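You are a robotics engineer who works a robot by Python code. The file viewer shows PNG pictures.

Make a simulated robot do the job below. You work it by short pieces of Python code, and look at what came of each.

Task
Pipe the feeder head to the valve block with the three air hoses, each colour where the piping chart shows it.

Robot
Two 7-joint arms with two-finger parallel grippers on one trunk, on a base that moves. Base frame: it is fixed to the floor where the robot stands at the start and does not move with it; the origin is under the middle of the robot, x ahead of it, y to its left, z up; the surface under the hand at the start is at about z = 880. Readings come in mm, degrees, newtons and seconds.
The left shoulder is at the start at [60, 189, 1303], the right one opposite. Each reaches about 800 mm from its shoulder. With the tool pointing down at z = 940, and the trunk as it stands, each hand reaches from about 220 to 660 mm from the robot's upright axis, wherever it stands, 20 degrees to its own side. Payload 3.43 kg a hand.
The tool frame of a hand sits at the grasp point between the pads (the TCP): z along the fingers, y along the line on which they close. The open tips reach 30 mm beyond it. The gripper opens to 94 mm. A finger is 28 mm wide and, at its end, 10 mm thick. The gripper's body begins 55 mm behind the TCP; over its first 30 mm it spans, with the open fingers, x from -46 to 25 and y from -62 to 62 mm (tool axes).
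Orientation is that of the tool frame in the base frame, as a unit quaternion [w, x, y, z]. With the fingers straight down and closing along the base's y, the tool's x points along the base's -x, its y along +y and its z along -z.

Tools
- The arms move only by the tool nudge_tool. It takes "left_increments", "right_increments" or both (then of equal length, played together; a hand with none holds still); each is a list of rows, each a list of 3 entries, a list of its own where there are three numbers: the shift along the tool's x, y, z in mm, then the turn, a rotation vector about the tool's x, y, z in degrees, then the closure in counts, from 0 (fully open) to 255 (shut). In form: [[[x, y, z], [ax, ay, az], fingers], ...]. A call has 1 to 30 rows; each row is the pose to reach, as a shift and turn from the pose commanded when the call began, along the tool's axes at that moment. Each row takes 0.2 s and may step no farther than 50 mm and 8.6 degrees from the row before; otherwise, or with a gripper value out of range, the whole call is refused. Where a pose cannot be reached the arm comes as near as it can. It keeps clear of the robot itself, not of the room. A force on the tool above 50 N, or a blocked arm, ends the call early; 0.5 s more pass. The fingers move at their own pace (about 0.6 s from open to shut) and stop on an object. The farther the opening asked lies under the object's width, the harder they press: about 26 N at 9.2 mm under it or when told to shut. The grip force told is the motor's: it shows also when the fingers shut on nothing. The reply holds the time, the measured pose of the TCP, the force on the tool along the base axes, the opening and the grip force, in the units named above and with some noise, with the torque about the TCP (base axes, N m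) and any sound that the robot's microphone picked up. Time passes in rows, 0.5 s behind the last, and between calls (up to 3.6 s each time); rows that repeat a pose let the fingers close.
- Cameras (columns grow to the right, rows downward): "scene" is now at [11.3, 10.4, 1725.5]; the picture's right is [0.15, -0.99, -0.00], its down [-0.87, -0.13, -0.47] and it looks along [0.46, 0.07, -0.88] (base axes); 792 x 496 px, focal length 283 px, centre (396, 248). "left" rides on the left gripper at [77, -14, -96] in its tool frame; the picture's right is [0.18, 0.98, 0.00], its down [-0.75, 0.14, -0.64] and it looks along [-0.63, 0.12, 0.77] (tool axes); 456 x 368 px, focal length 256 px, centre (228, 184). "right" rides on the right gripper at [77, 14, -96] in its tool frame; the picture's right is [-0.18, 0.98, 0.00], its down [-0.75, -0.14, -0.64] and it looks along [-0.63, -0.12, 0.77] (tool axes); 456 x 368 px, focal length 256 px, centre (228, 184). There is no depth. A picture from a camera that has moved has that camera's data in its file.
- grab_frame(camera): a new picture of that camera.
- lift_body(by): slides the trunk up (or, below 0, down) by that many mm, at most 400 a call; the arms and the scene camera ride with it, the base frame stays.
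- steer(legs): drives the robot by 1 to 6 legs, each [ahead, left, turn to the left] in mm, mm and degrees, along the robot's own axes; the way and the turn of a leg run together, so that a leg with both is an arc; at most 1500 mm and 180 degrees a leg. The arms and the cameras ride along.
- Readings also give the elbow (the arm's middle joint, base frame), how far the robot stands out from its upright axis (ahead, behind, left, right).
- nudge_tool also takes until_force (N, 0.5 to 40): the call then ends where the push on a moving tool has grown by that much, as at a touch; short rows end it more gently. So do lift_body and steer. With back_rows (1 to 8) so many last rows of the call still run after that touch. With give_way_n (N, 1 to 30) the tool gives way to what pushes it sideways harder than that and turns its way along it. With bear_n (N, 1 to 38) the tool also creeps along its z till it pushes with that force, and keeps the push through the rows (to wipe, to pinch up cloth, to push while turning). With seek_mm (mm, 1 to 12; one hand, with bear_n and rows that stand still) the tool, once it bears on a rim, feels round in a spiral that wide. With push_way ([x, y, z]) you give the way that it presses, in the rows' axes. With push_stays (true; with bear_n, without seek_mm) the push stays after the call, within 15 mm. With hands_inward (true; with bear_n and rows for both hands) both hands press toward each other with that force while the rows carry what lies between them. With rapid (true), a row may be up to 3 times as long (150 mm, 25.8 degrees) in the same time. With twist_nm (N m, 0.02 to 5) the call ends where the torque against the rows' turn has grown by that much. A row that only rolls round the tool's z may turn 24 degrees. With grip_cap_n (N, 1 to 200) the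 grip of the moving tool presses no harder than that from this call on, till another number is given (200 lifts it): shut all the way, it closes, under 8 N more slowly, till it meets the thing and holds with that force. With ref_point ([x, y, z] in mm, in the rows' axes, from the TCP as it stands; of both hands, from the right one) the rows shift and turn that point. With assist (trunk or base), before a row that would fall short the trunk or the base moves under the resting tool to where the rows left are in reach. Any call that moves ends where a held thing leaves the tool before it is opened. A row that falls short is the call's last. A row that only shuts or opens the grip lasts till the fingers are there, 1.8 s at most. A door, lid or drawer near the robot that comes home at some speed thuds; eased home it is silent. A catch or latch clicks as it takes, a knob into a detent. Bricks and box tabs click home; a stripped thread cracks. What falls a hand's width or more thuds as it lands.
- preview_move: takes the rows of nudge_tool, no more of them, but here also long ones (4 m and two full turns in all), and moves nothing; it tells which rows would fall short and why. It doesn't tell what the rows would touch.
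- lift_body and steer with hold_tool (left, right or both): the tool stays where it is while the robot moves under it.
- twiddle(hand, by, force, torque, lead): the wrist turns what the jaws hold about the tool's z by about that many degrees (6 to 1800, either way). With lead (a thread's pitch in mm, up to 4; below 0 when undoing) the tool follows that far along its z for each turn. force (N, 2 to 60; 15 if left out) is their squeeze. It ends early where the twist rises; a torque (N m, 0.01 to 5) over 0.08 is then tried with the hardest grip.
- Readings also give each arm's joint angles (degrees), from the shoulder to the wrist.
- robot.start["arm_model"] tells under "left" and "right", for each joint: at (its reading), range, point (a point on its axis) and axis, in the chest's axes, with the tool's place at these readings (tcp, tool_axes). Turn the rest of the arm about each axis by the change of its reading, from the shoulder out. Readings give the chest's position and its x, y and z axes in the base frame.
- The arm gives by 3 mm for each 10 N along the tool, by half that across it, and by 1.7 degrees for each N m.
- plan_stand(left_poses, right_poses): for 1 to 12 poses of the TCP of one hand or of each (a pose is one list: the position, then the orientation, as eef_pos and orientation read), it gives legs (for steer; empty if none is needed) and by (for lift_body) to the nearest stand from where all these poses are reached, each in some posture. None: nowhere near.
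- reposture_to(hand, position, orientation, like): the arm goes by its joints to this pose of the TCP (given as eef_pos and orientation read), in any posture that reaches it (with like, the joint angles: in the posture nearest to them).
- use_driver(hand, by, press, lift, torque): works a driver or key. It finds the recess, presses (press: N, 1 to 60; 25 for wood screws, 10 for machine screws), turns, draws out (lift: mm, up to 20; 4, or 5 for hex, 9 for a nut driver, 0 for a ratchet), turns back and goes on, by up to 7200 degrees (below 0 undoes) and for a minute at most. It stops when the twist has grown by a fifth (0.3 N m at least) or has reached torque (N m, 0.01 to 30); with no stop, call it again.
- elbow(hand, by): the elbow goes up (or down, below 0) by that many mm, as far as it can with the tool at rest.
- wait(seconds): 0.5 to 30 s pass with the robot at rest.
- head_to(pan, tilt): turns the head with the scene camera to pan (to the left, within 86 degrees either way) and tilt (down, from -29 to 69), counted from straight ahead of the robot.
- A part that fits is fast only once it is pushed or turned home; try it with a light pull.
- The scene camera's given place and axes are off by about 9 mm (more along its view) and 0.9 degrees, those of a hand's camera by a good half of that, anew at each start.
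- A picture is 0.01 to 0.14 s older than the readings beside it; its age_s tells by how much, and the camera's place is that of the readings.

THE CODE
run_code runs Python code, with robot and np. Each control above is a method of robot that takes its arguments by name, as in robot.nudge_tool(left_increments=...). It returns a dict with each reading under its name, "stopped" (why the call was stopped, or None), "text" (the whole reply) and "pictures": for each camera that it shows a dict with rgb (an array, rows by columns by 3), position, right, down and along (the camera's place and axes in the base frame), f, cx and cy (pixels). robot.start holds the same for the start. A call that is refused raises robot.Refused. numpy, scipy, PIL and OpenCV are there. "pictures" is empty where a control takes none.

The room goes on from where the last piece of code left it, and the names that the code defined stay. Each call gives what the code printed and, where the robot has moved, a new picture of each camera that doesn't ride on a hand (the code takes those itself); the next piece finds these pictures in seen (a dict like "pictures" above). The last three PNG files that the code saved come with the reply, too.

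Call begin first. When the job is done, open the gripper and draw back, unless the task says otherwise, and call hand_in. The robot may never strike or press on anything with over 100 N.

Request:
begin()

```text
The code runs in /workdir/runs/start0.
time: 0.0
left_eef_pos: [337.7, 92.2, 1173.7]
left_orientation: [-0.001, -0.001, 1.0, 0.001]
left_force: [0.2, -0.3, 0.4]
left_torque: [-0.01, -0.02, -0.01]
left_gripper_width: 94.1
left_gripper_force: 0.0
left_joint angles: [-19.2, 10.1, 13.2, 125.2, 0.0, 31.5, 19.2]
left_elbow: [175.6, 149.2, 1591.8]
right_eef_pos: [309.3, -163.1, 1132.2]
right_orientation: [-0.001, 0.0, 1.0, 0.0]
right_force: [-0.4, -0.2, 0.2]
right_torque: [-0.02, 0.0, 0.02]
right_gripper_width: 94.3
right_gripper_force: 0.1
right_joint angles: [-5.8, 6.5, 23.0, 130.9, 0.0, 19.6, 5.9]
right_elbow: [186.6, -177.2, 1581.9]
trunk travel left (down, up): [-875.0, 115.0]
robot x, y, heading: [1.6, -0.9, -0.1]
stands out: [390.0, 230.0, 272.0, 261.0]
chest position: [1.4, 0.6, 1303.3]
chest axes: [[1.0, 0.0, -0.001], [0.0, 1.0, 0.0002], [0.001, -0.0002, 1.0]]
head pan, tilt: [8.8, 61.9]
at 0 s; pictures: scene
```

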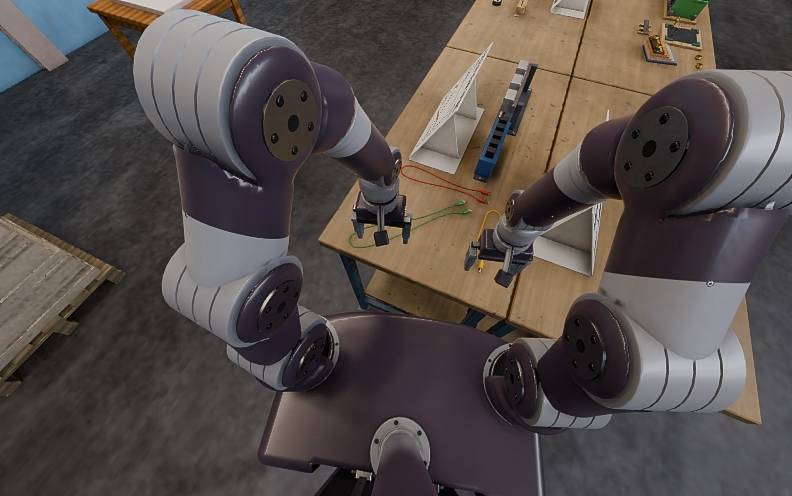

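```python
from PIL import Image
import cv2
print(robot.start.keys())
print(robot.start['arm_model'])
def save(p,name,scale=2):
    im=Image.fromarray(p['rgb']); im=im.resize((im.width*scale,im.height*scale),Image.LANCZOS); im.save(name)
for c in ['left','right','scene']:
    r=robot.grab_frame(camera=c)
    p=r['pictures'][c]; save(p,c+'.png')
    print({k:v for k,v in p.items() if k!='rgb'})
print(r['text'])
```

```text
dict_keys(['stopped', 'text', 'time', 'left_eef_pos', 'left_orientation', 'left_force', 'left_torque', 'left_gripper_width', 'left_gripper_force', 'left_joint angles', 'left_elbow', 'right_eef_pos', 'right_orientation', 'right_force', 'right_torque', 'right_gripper_width', 'right_gripper_force', 'right_joint angles', 'right_elbow', 'trunk travel left (down, up)', 'robot x, y, heading', 'stands out', 'chest position', 'chest axes', 'head pan, tilt', 'pictures', 'arm_model'])
{'left': {'at': [-19.21, 10.08, 13.19, 125.22, 0.04, 31.5, 19.17], 'range': [[-129.0, 129.0], [-18.0, 155.0], [-26.0, 95.0], [2.0, 147.0], [-164.0, 164.0], [-115.0, 55.0], [-172.0, 172.0]], 'point': [[58.8, 189.1, -99.6], [58.7, 189.1, 0.4], [84.8, 180.0, 156.8], [174.0, 148.8, 289.0], [244.7, 124.2, 233.4], [335.6, 92.6, 76.7], [335.7, 92.5, 6.7]], 'axis': [[-0.001, 0.0002, 1.0], [0.3291, 0.9443, 0.0001], [0.3291, 0.9443, 0.0001], [0.3291, 0.9443, 0.0001], [-0.4942, 0.1721, 0.8521], [0.3286, 0.9445, -0.0002], [-0.0009, 0.0005, 1.0]], 'slides': [False, False, False, False, False, False, False], 'tcp': [335.8, 92.5, -128.3], 'tool_axes': [[-1.0, 0.0002, -0.0009], [0.0002, 1.0, -0.0005], [0.0009, -0.0005, -1.0]]}, 'right': {'at': [-5.84, 6.53, 22.97, 130.91, -0.01, 19.59, 5.85], 'range': [[-129.0, 129.0], [-18.0, 155.0], [-26.0, 95.0], [2.0, 147.0], [-164.0, 164.0], [-115.0, 55.0], [-172.0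, 172.0]], 'point': [[58.8, -188.6, -99.5], [58.7, -188.6, 0.5], [76.6, -186.7, 158.2], [184.2, -175.7, 279.4], [245.7, -169.4, 209.6], [307.2, -163.1, 36.4], [307.3, -163.2, -33.6]], 'axis': [[0.001, -0.0002, -1.0], [-0.1018, 0.9948, -0.0003], [-0.1018, 0.9948, -0.0003], [-0.1018, 0.9948, -0.0003], [0.3345, 0.034, -0.9418], [-0.102, 0.9948, -0.0003], [0.001, -0.0002, -1.0]], 'slides': [False, False, False, False, False, False, False], 'tcp': [307.4, -163.2, -168.6], 'tool_axes': [[-1.0, 0.0, -0.001], [0.0, 1.0, -0.0002], [0.001, -0.0002, -1.0]]}}
{'position': array([ 260.3,   78.6, 1270.5]), 'right': array([-1.843e-01,  9.828e-01, -2.000e-04]), 'down': array([0.7541, 0.1415, 0.6413]), 'along': array([ 0.6304,  0.118 , -0.7673]), 'f': 256.2, 'cx': 228.0, 'cy': 184.0, 'age_s': 0.106}
{'position': array([ 232.9, -149.8, 1227.6]), 'right': array([1.830e-01, 9.831e-01, 7.000e-04]), 'down': array([ 0.7539, -0.1408,  0.6416]), 'along': array([ 0.631 , -0.1169, -0.7669]), 'f': 256.2, 'cx': 228.0, 'cy': 184.0, 'age_s': 0.137}
{'position': array([  11.3,   10.4, 1725.5]), 'right': array([ 1.522e-01, -9.883e-01, -3.000e-04]), 'down': array([-0.8726, -0.1342, -0.4696]), 'along': array([ 0.4641,  0.0718, -0.8829]), 'f': 283.3, 'cx': 396.0, 'cy': 248.0, 'age_s': 0.132}
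taken
at 0 s; pictures: left.png, right.png, scene.png
```

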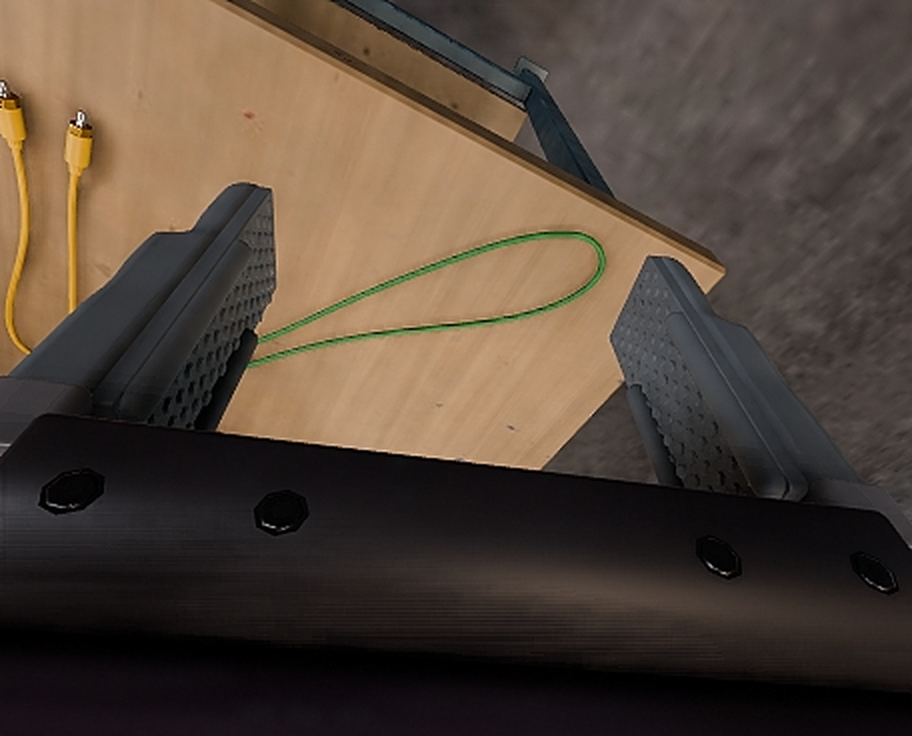

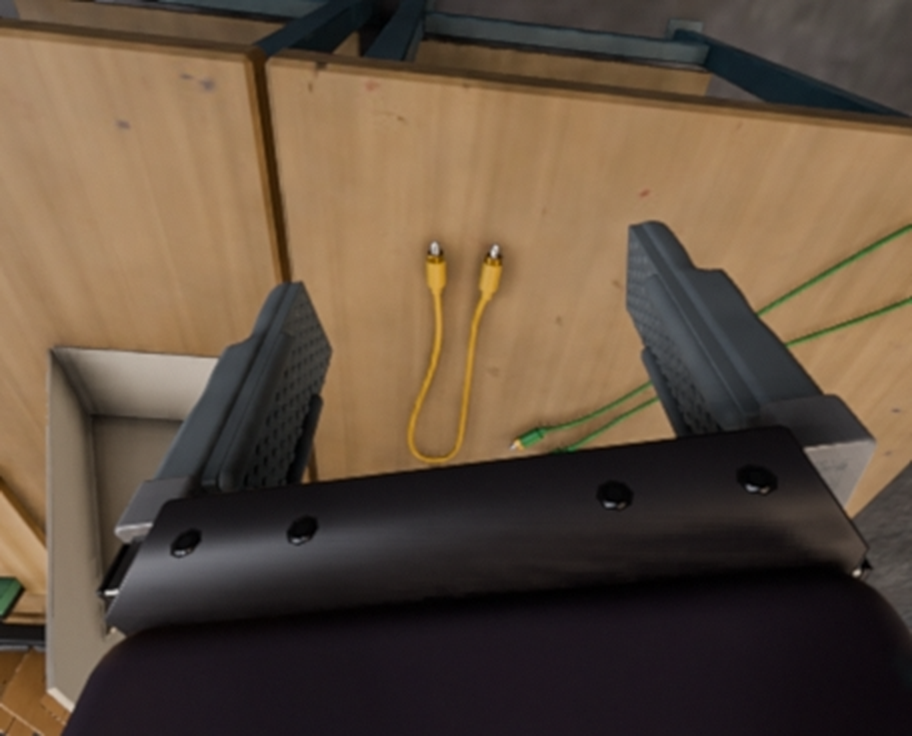

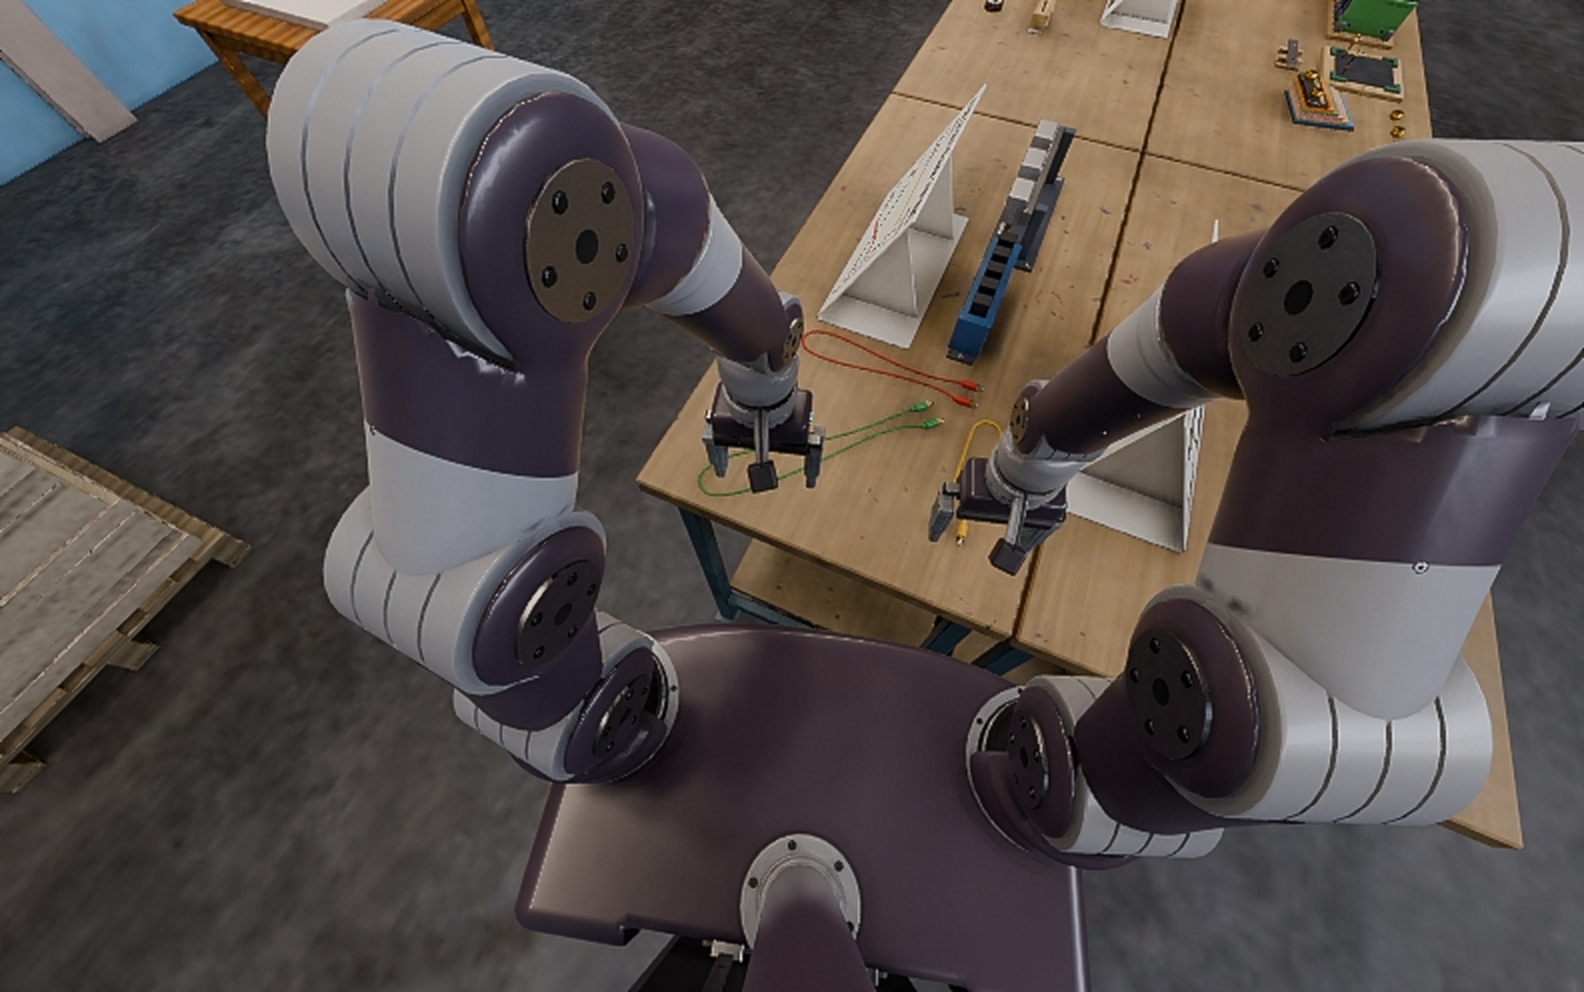

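```python
from scipy.spatial.transform import Rotation as Rot
def ray(p,u,v):
    d=p['along']+p['right']*(u-p['cx'])/p['f']+p['down']*(v-p['cy'])/p['f']
    return d/np.linalg.norm(d)
def hit(p,u,v,z=880):
    d=ray(p,u,v); return p['position']+d*(z-p['position'][2])/d[2]
def proj(p,X):
    d=np.array(X,float)-p['position']; z=d@p['along']
    return np.array([p['cx']+p['f']*(d@p['right'])/z,p['cy']+p['f']*(d@p['down'])/z])
def crop(p,name,box,scale=4):
    im=Image.fromarray(p['rgb']).crop(box); im=im.resize((im.width*scale,im.height*scale),Image.LANCZOS); im.save(name)
def grab(c):
    return robot.grab_frame(camera=c)['pictures'][c]
p0=grab('scene')
for n,uv in dict(corner=(319,241),edge=(507,320),leftfar=(446,46),blue=(480,178),far=(530,65),chart1=(409,159),chart2=(454,173),chart3=(483,107)).items():
    print(n,hit(p0,*uv).round())
robot.head_to(pan=0,tilt=35); p1=grab('scene'); save(p1,'a.png')
robot.head_to(pan=50,tilt=35); p2=grab('scene'); save(p2,'b.png')
robot.head_to(pan=-50,tilt=35); p3=grab('scene'); save(p3,'c.png')
```

```text
corner [442. 344. 880.]
edge [ 266. -284.  880.]
leftfar [1728.   -0.  880.]
blue [ 810. -197.  880.]
far [1615. -440.  880.]
chart1 [868.  89. 880.]
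chart2 [821. -95. 880.]
chart3 [1242. -204.  880.]
at 5 s; pictures: scene, a.png, b.png, c.png
```

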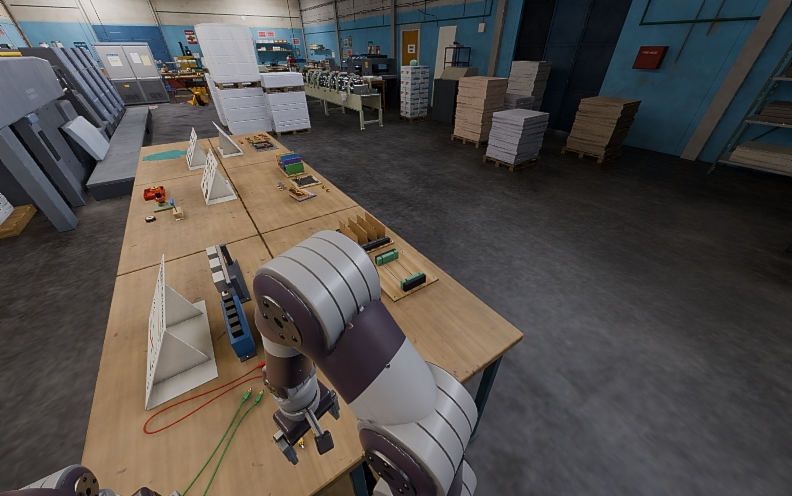

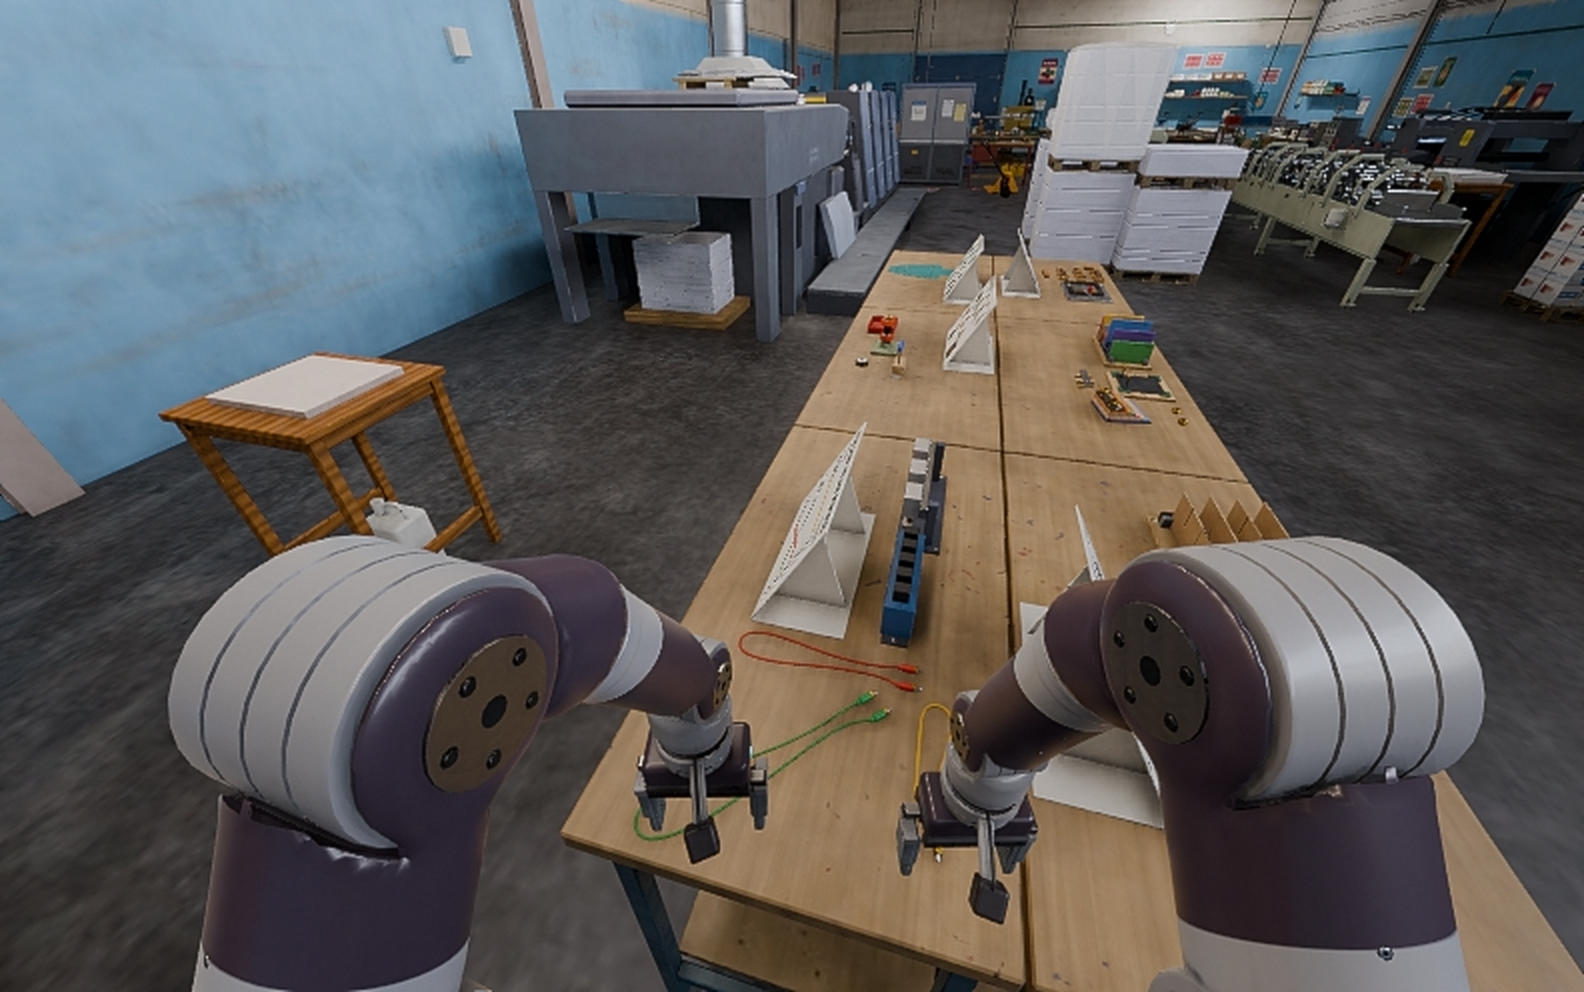

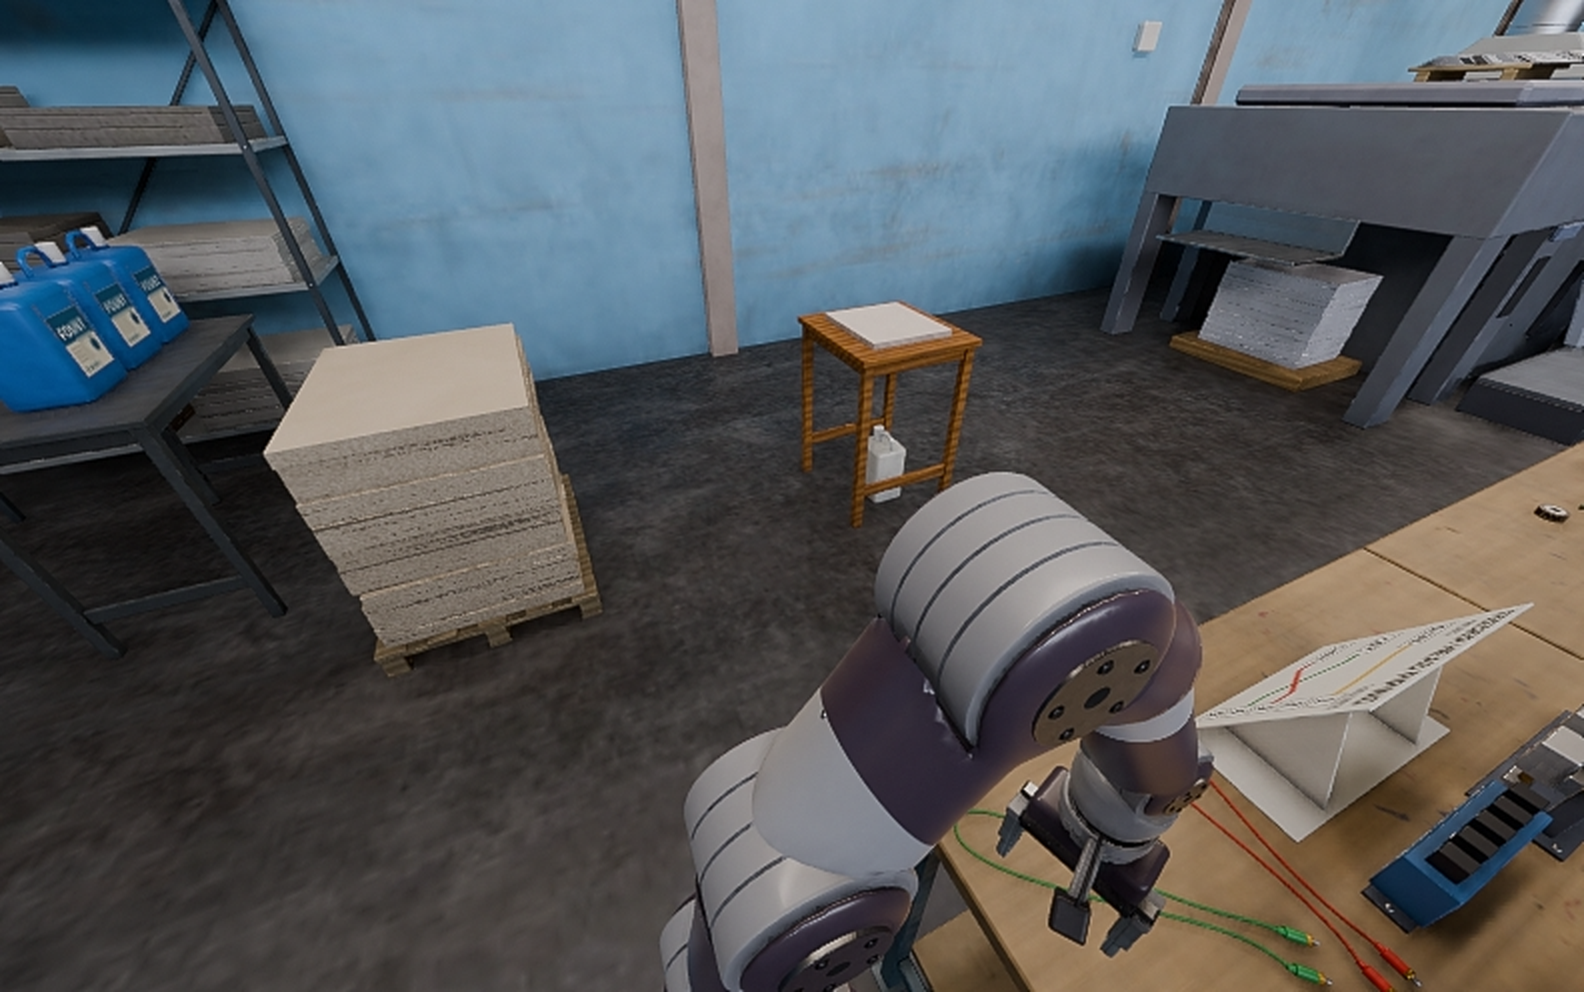

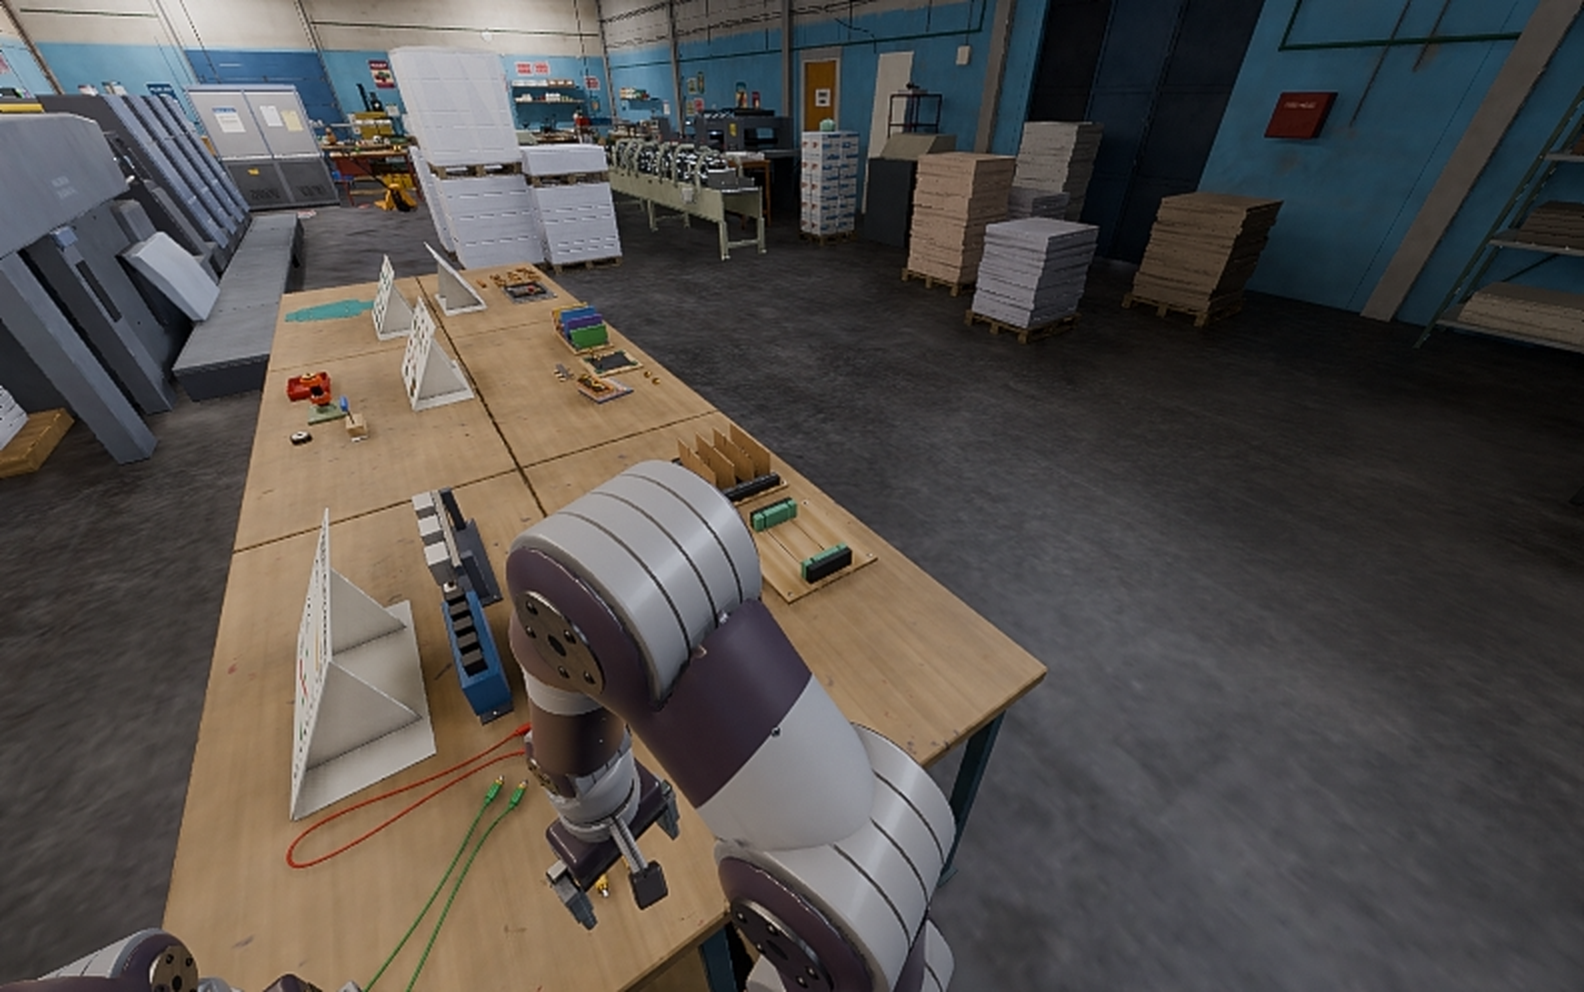

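```python
for n,uv in dict(leg1=(857,525),leg2=(808,470),leg3=(945,490),pal1=(600,612),pal2=(385,672),pal3=(572,480),mach=(1360,425)).items():
    print(n,hit(p2,uv[0]/2,uv[1]/2,0).round())
for n,uv in dict(c=(561,836),e=(1025,945),l=(795,427),ch1=(752,618),ch2=(843,637),ch3=(874,516),b1=(880,643),b2=(908,646),seam=(1003,453),seam2=(1010,640)).items():
    print(n,hit(p1,uv[0]/2,uv[1]/2,880).round())
crop(p1,'a.png',(360,200,520,370),6)
crop(p3,'b.png',(130,230,290,420),5)
crop(p2,'c.png',(580,280,792,496),5)
```

```text
leg1 [1715. 1605.    0.]
leg2 [1869. 2157.    0.]
leg3 [2312. 1515.    0.]
pal1 [ 461. 1880.   -0.]
pal2 [-292. 2113.    0.]
pal3 [ 773. 2939.    0.]
mach [5034.  225.    0.]
c [436. 339. 880.]
e [ 305. -298.  880.]
l [1705.  -11.  880.]
ch1 [863.  83. 880.]
ch2 [ 812. -103.  880.]
ch3 [1216. -214.  880.]
b1 [ 797. -176.  880.]
b2 [ 789. -230.  880.]
seam [1536. -646.  880.]
seam2 [ 804. -437.  880.]
at 5 s; pictures: a.png, b.png, c.png
```

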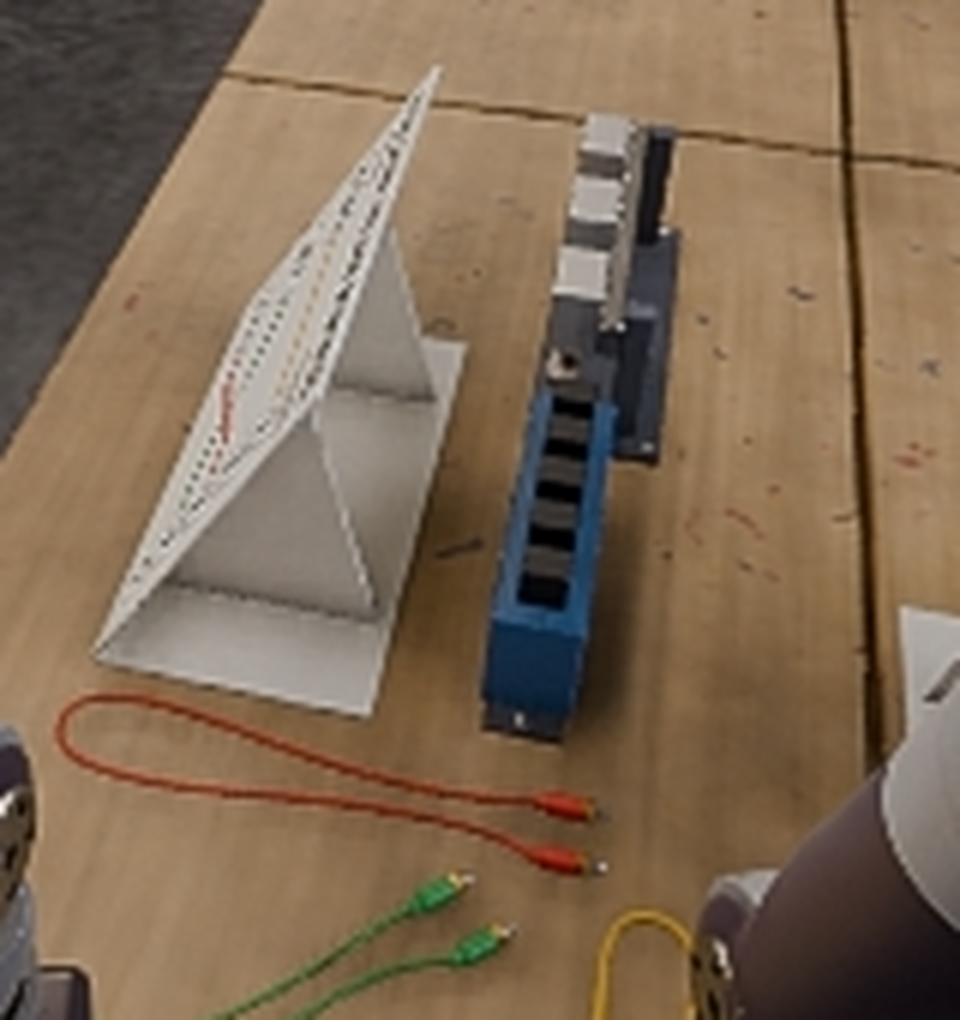

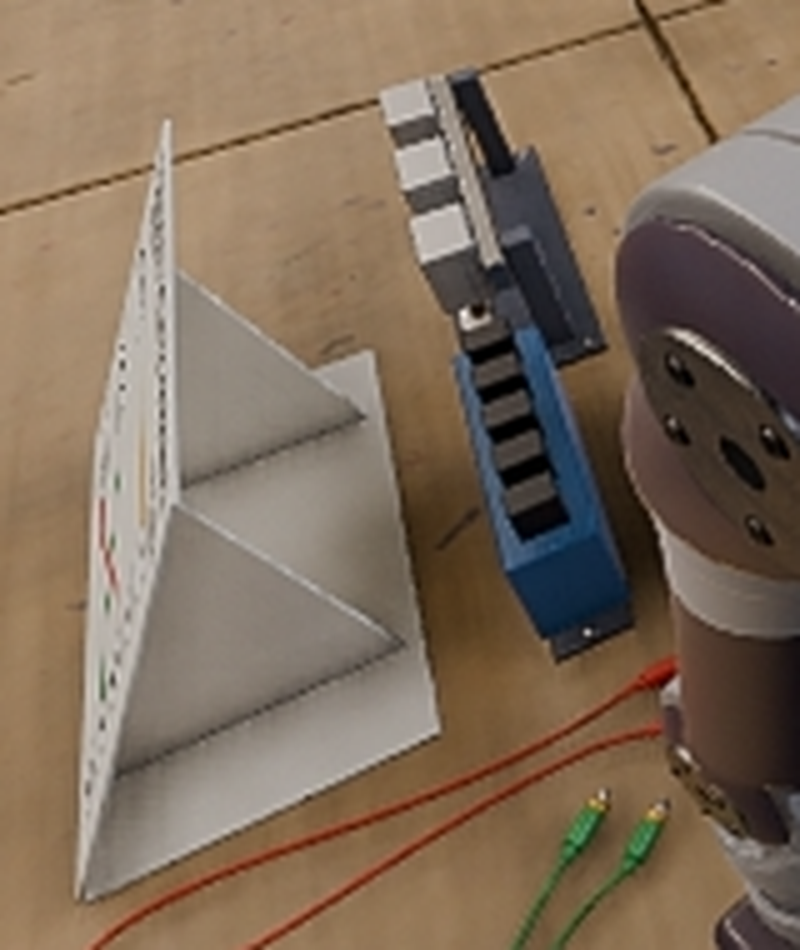

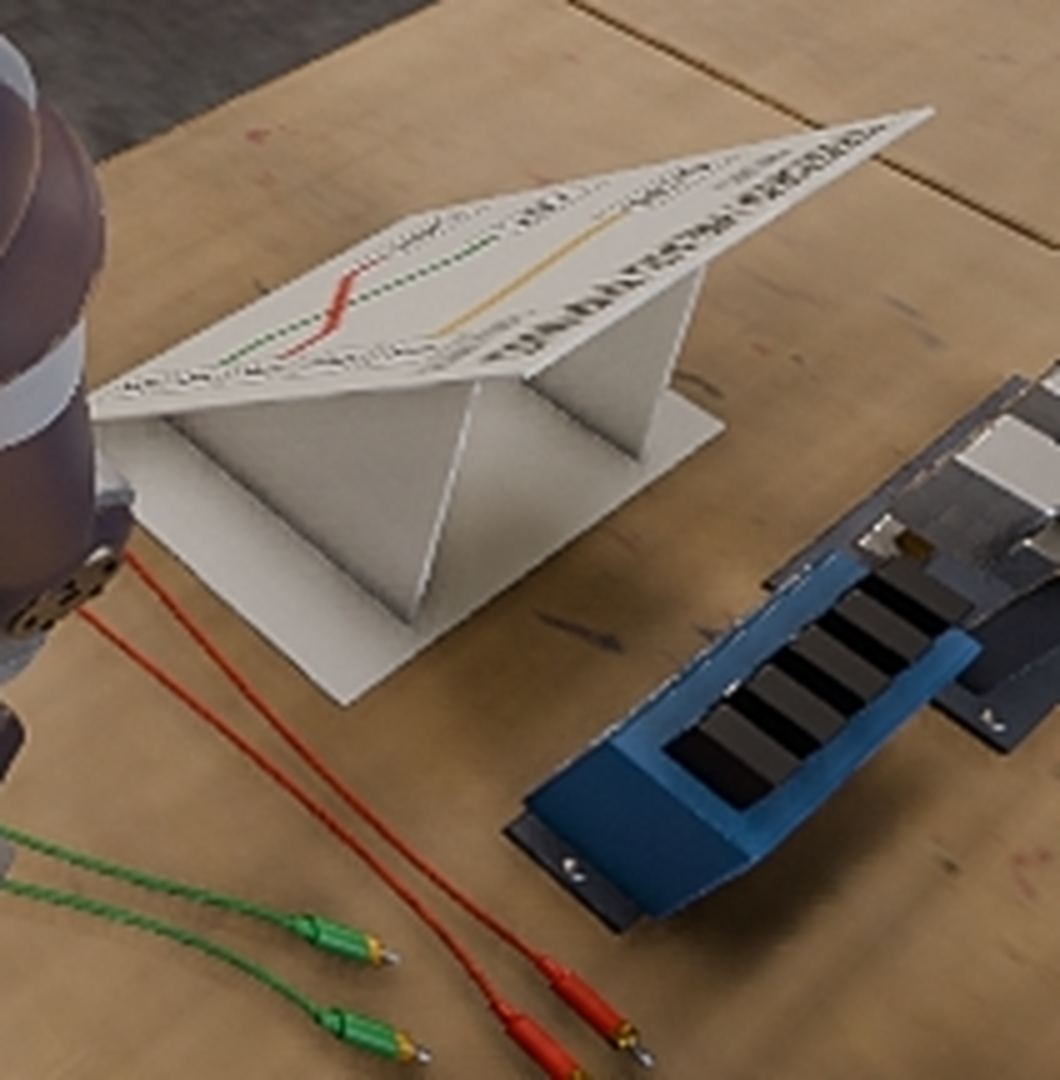

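```python
r=robot.lift_body(by=100); print(r['text'])
r=robot.steer(legs=[[-30,820,0],[1180,0,0],[0,0,-105]]); print(r['text'])
robot.head_to(pan=0,tilt=40); p1=grab('scene'); save(p1,'a.png')
```

```text
time: 6.8
left_eef_pos: [339.1, 92.7, 1272.3]
left_orientation: [-0.001, -0.001, 1.0, 0.001]
left_force: [0.1, -0.4, 0.5]
left_torque: [0.01, -0.02, 0.0]
left_gripper_width: 94.1
left_gripper_force: 0.0
left_joint angles: [-19.2, 10.1, 13.4, 125.2, 0.1, 31.4, 19.1]
left_elbow: [177.0, 146.2, 1690.5]
right_eef_pos: [309.8, -163.0, 1232.3]
right_orientation: [-0.001, 0.0, 1.0, 0.0]
right_force: [0.2, 0.4, -0.3]
right_torque: [0.02, 0.01, 0.0]
right_gripper_width: 94.3
right_gripper_force: 0.2
right_joint angles: [-5.9, 6.9, 22.5, 131.2, 0.1, 19.5, 5.8]
right_elbow: [185.0, -176.7, 1685.0]
trunk travel left (down, up): [-975.0, 15.0]
robot x, y, heading: [1.6, -0.9, -0.1]
stands out: [390.0, 230.0, 272.0, 261.0]
chest position: [2.0, -0.6, 1402.9]
chest axes: [[1.0, 0.0, -0.0014], [0.0, 1.0, 0.0002], [0.0014, -0.0002, 1.0]]
head pan, tilt: [-49.8, 34.9]
time: 21.8
left_eef_pos: [1134.8, 488.5, 1273.6]
left_orientation: [0.0, 0.81, 0.586, 0.001]
left_force: [0.8, 0.0, -0.2]
left_torque: [0.02, 0.0, -0.01]
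left_gripper_width: 94.1
left_gripper_force: 0.1
left_joint angles: [-19.2, 10.0, 13.3, 125.1, 0.0, 31.7, 19.2]
left_elbow: [1238.2, 626.1, 1690.8]
right_eef_pos: [901.5, 595.6, 1232.7]
right_orientation: [-0.001, 0.81, 0.586, 0.001]
right_force: [0.8, 0.1, 0.1]
right_torque: [0.0, 0.01, 0.01]
right_gripper_width: 94.3
right_gripper_force: 0.0
right_joint angles: [-5.8, 6.8, 22.5, 131.2, 0.1, 19.6, 5.7]
right_elbow: [929.0, 714.1, 1680.9]
trunk travel left (down, up): [-975.0, 15.0]
robot x, y, heading: [1154.4, 837.1, -108.0]
stands out: [390.0, 252.0, 272.0, 261.0]
chest position: [1153.3, 837.9, 1402.0]
chest axes: [[-0.3117, -0.9502, -0.0009], [0.9502, -0.3117, 0.0004], [-0.0006, -0.0008, 1.0]]
head pan, tilt: [-49.9, 34.9]
at 23 s; pictures: scene, a.png
```

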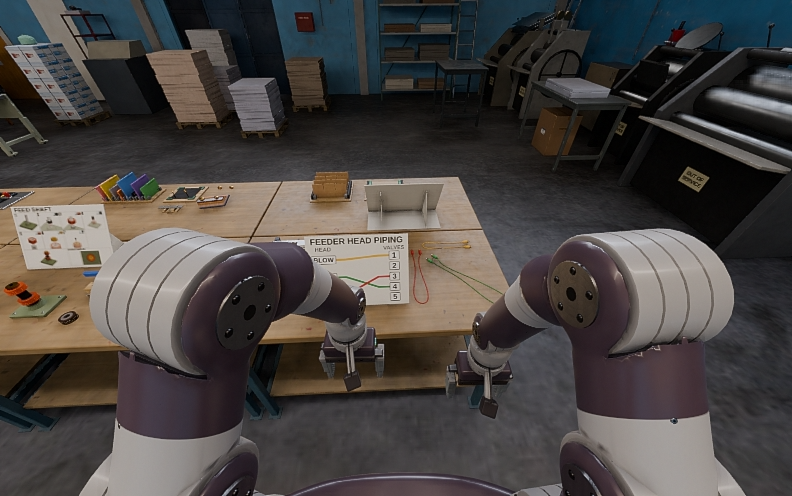

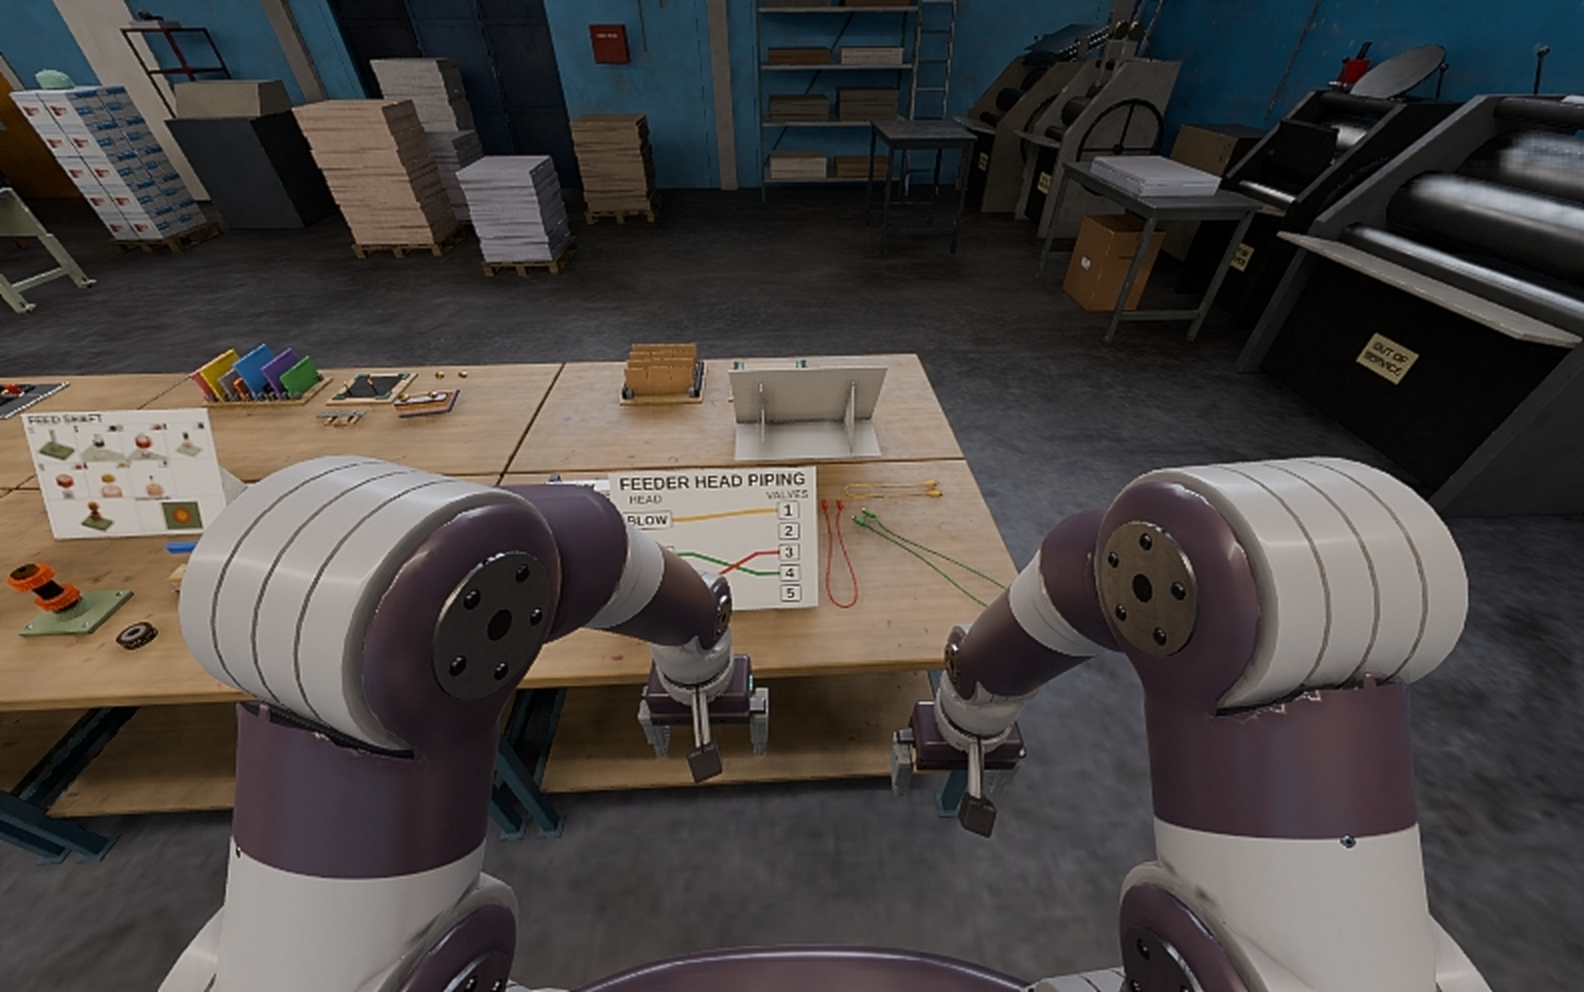

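```python
def q2R(q): return Rot.from_quat([q[1],q[2],q[3],q[0]]).as_matrix()
def R2q(R):
    q=Rot.from_matrix(R).as_quat(); return [float(q[3]),float(q[0]),float(q[1]),float(q[2])]
S={'r':r}
G={'left':0,'right':0}
def upd(r):
    if 'left_eef_pos' in r: S['r']=r
    return r
def pose(h):
    r=S['r']; return np.array(r[h+'_eef_pos'],float),q2R(r[h+'_orientation'])
def brief(r,h=None):
    for hh in ([h] if h else ['left','right']):
        print(hh,'pos',r[hh+'_eef_pos'],'F',r[hh+'_force'],'T',r[hh+'_torque'],'w',r[hh+'_gripper_width'],'gf',r[hh+'_gripper_force'],'J',r[hh+'_joint angles'])
    if r['stopped']: print('STOPPED',r['stopped'])
    ex=[l for l in r['text'].split('\n') if not any(l.startswith(k) for k in ['time','left_','right_','trunk travel','robot x','stands','chest','head pan'])]
    if ex: print('  >>',ex)
def mkrows(h,P,R=None,g=None,step=25,astep=6,hold=0,minrows=1):
    p0,R0=pose(h)
    if R is None: R=R0
    if g is None: g=G[h]
    d=R0.T@(np.array(P,float)-p0); rv=Rot.from_matrix(R0.T@R).as_rotvec(degrees=True)
    n=int(max(minrows,np.ceil(np.linalg.norm(d)/step),np.ceil(np.linalg.norm(rv)/astep)))
    rows=[[(d*(i/n)).tolist(),(rv*(i/n)).tolist(),int(g)] for i in range(1,n+1)]
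    return rows+[rows[-1]]*hold
def move(h,P,R=None,g=None,step=25,astep=6,hold=0,quiet=False,**kw):
    rows=mkrows(h,P,R,g,step,astep,hold)
    if g is not None: G[h]=g
    while len(rows)>30:
        r=upd(robot.nudge_tool(**{h+'_increments':rows[:25]},**kw))
        if r['stopped']: brief(r,h); return r
        rows=mkrows(h,P,R,g,step,astep,hold)
    r=upd(robot.nudge_tool(**{h+'_increments':rows},**kw))
    if not quiet: brief(r,h)
    return r
def prev(h,P,R=None):
    rows=mkrows(h,P,R,None,50,8)
    if len(rows)>30: rows=mkrows(h,P,R,None,150,20)
    print(robot.preview_move(**{h+'_increments':rows})['text'])
def Rz(a): return Rot.from_euler('z',a,degrees=True).as_matrix()
upd(robot.wait(seconds=0.5))
H=Rz(-108)
p,R=pose('left'); move('left',p+H@np.array([-40,300,0]),R)
p,R=pose('right'); move('right',p+H@np.array([-20,-200,40]),R)
p1=grab('scene'); save(p1,'a.png'); crop(p1,'b.png',(260,210,520,340),5)
```

```text
left pos [1434.0, 430.8, 1273.1] F [0.1, -0.3, 0.5] T [0.03, 0.0, 0.03] w 94.1 gf 0.2 J [40.4, 12.2, 13.9, 120.4, -0.1, 33.5, -40.3]
  >> ["left joints allow a turn about the tool's z of: [130.0, -210.0]"]
right pos [719.5, 677.4, 1273.4] F [0.1, 0.0, -0.8] T [-0.01, 0.0, 0.0] w 94.3 gf 0.0 J [37.6, 6.8, 17.2, 124.5, 0.0, 31.5, -37.6]
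  >> ["right joints allow a turn about the tool's z of: [210.0, -130.0]"]
at 30 s; pictures: scene, a.png, b.png
```

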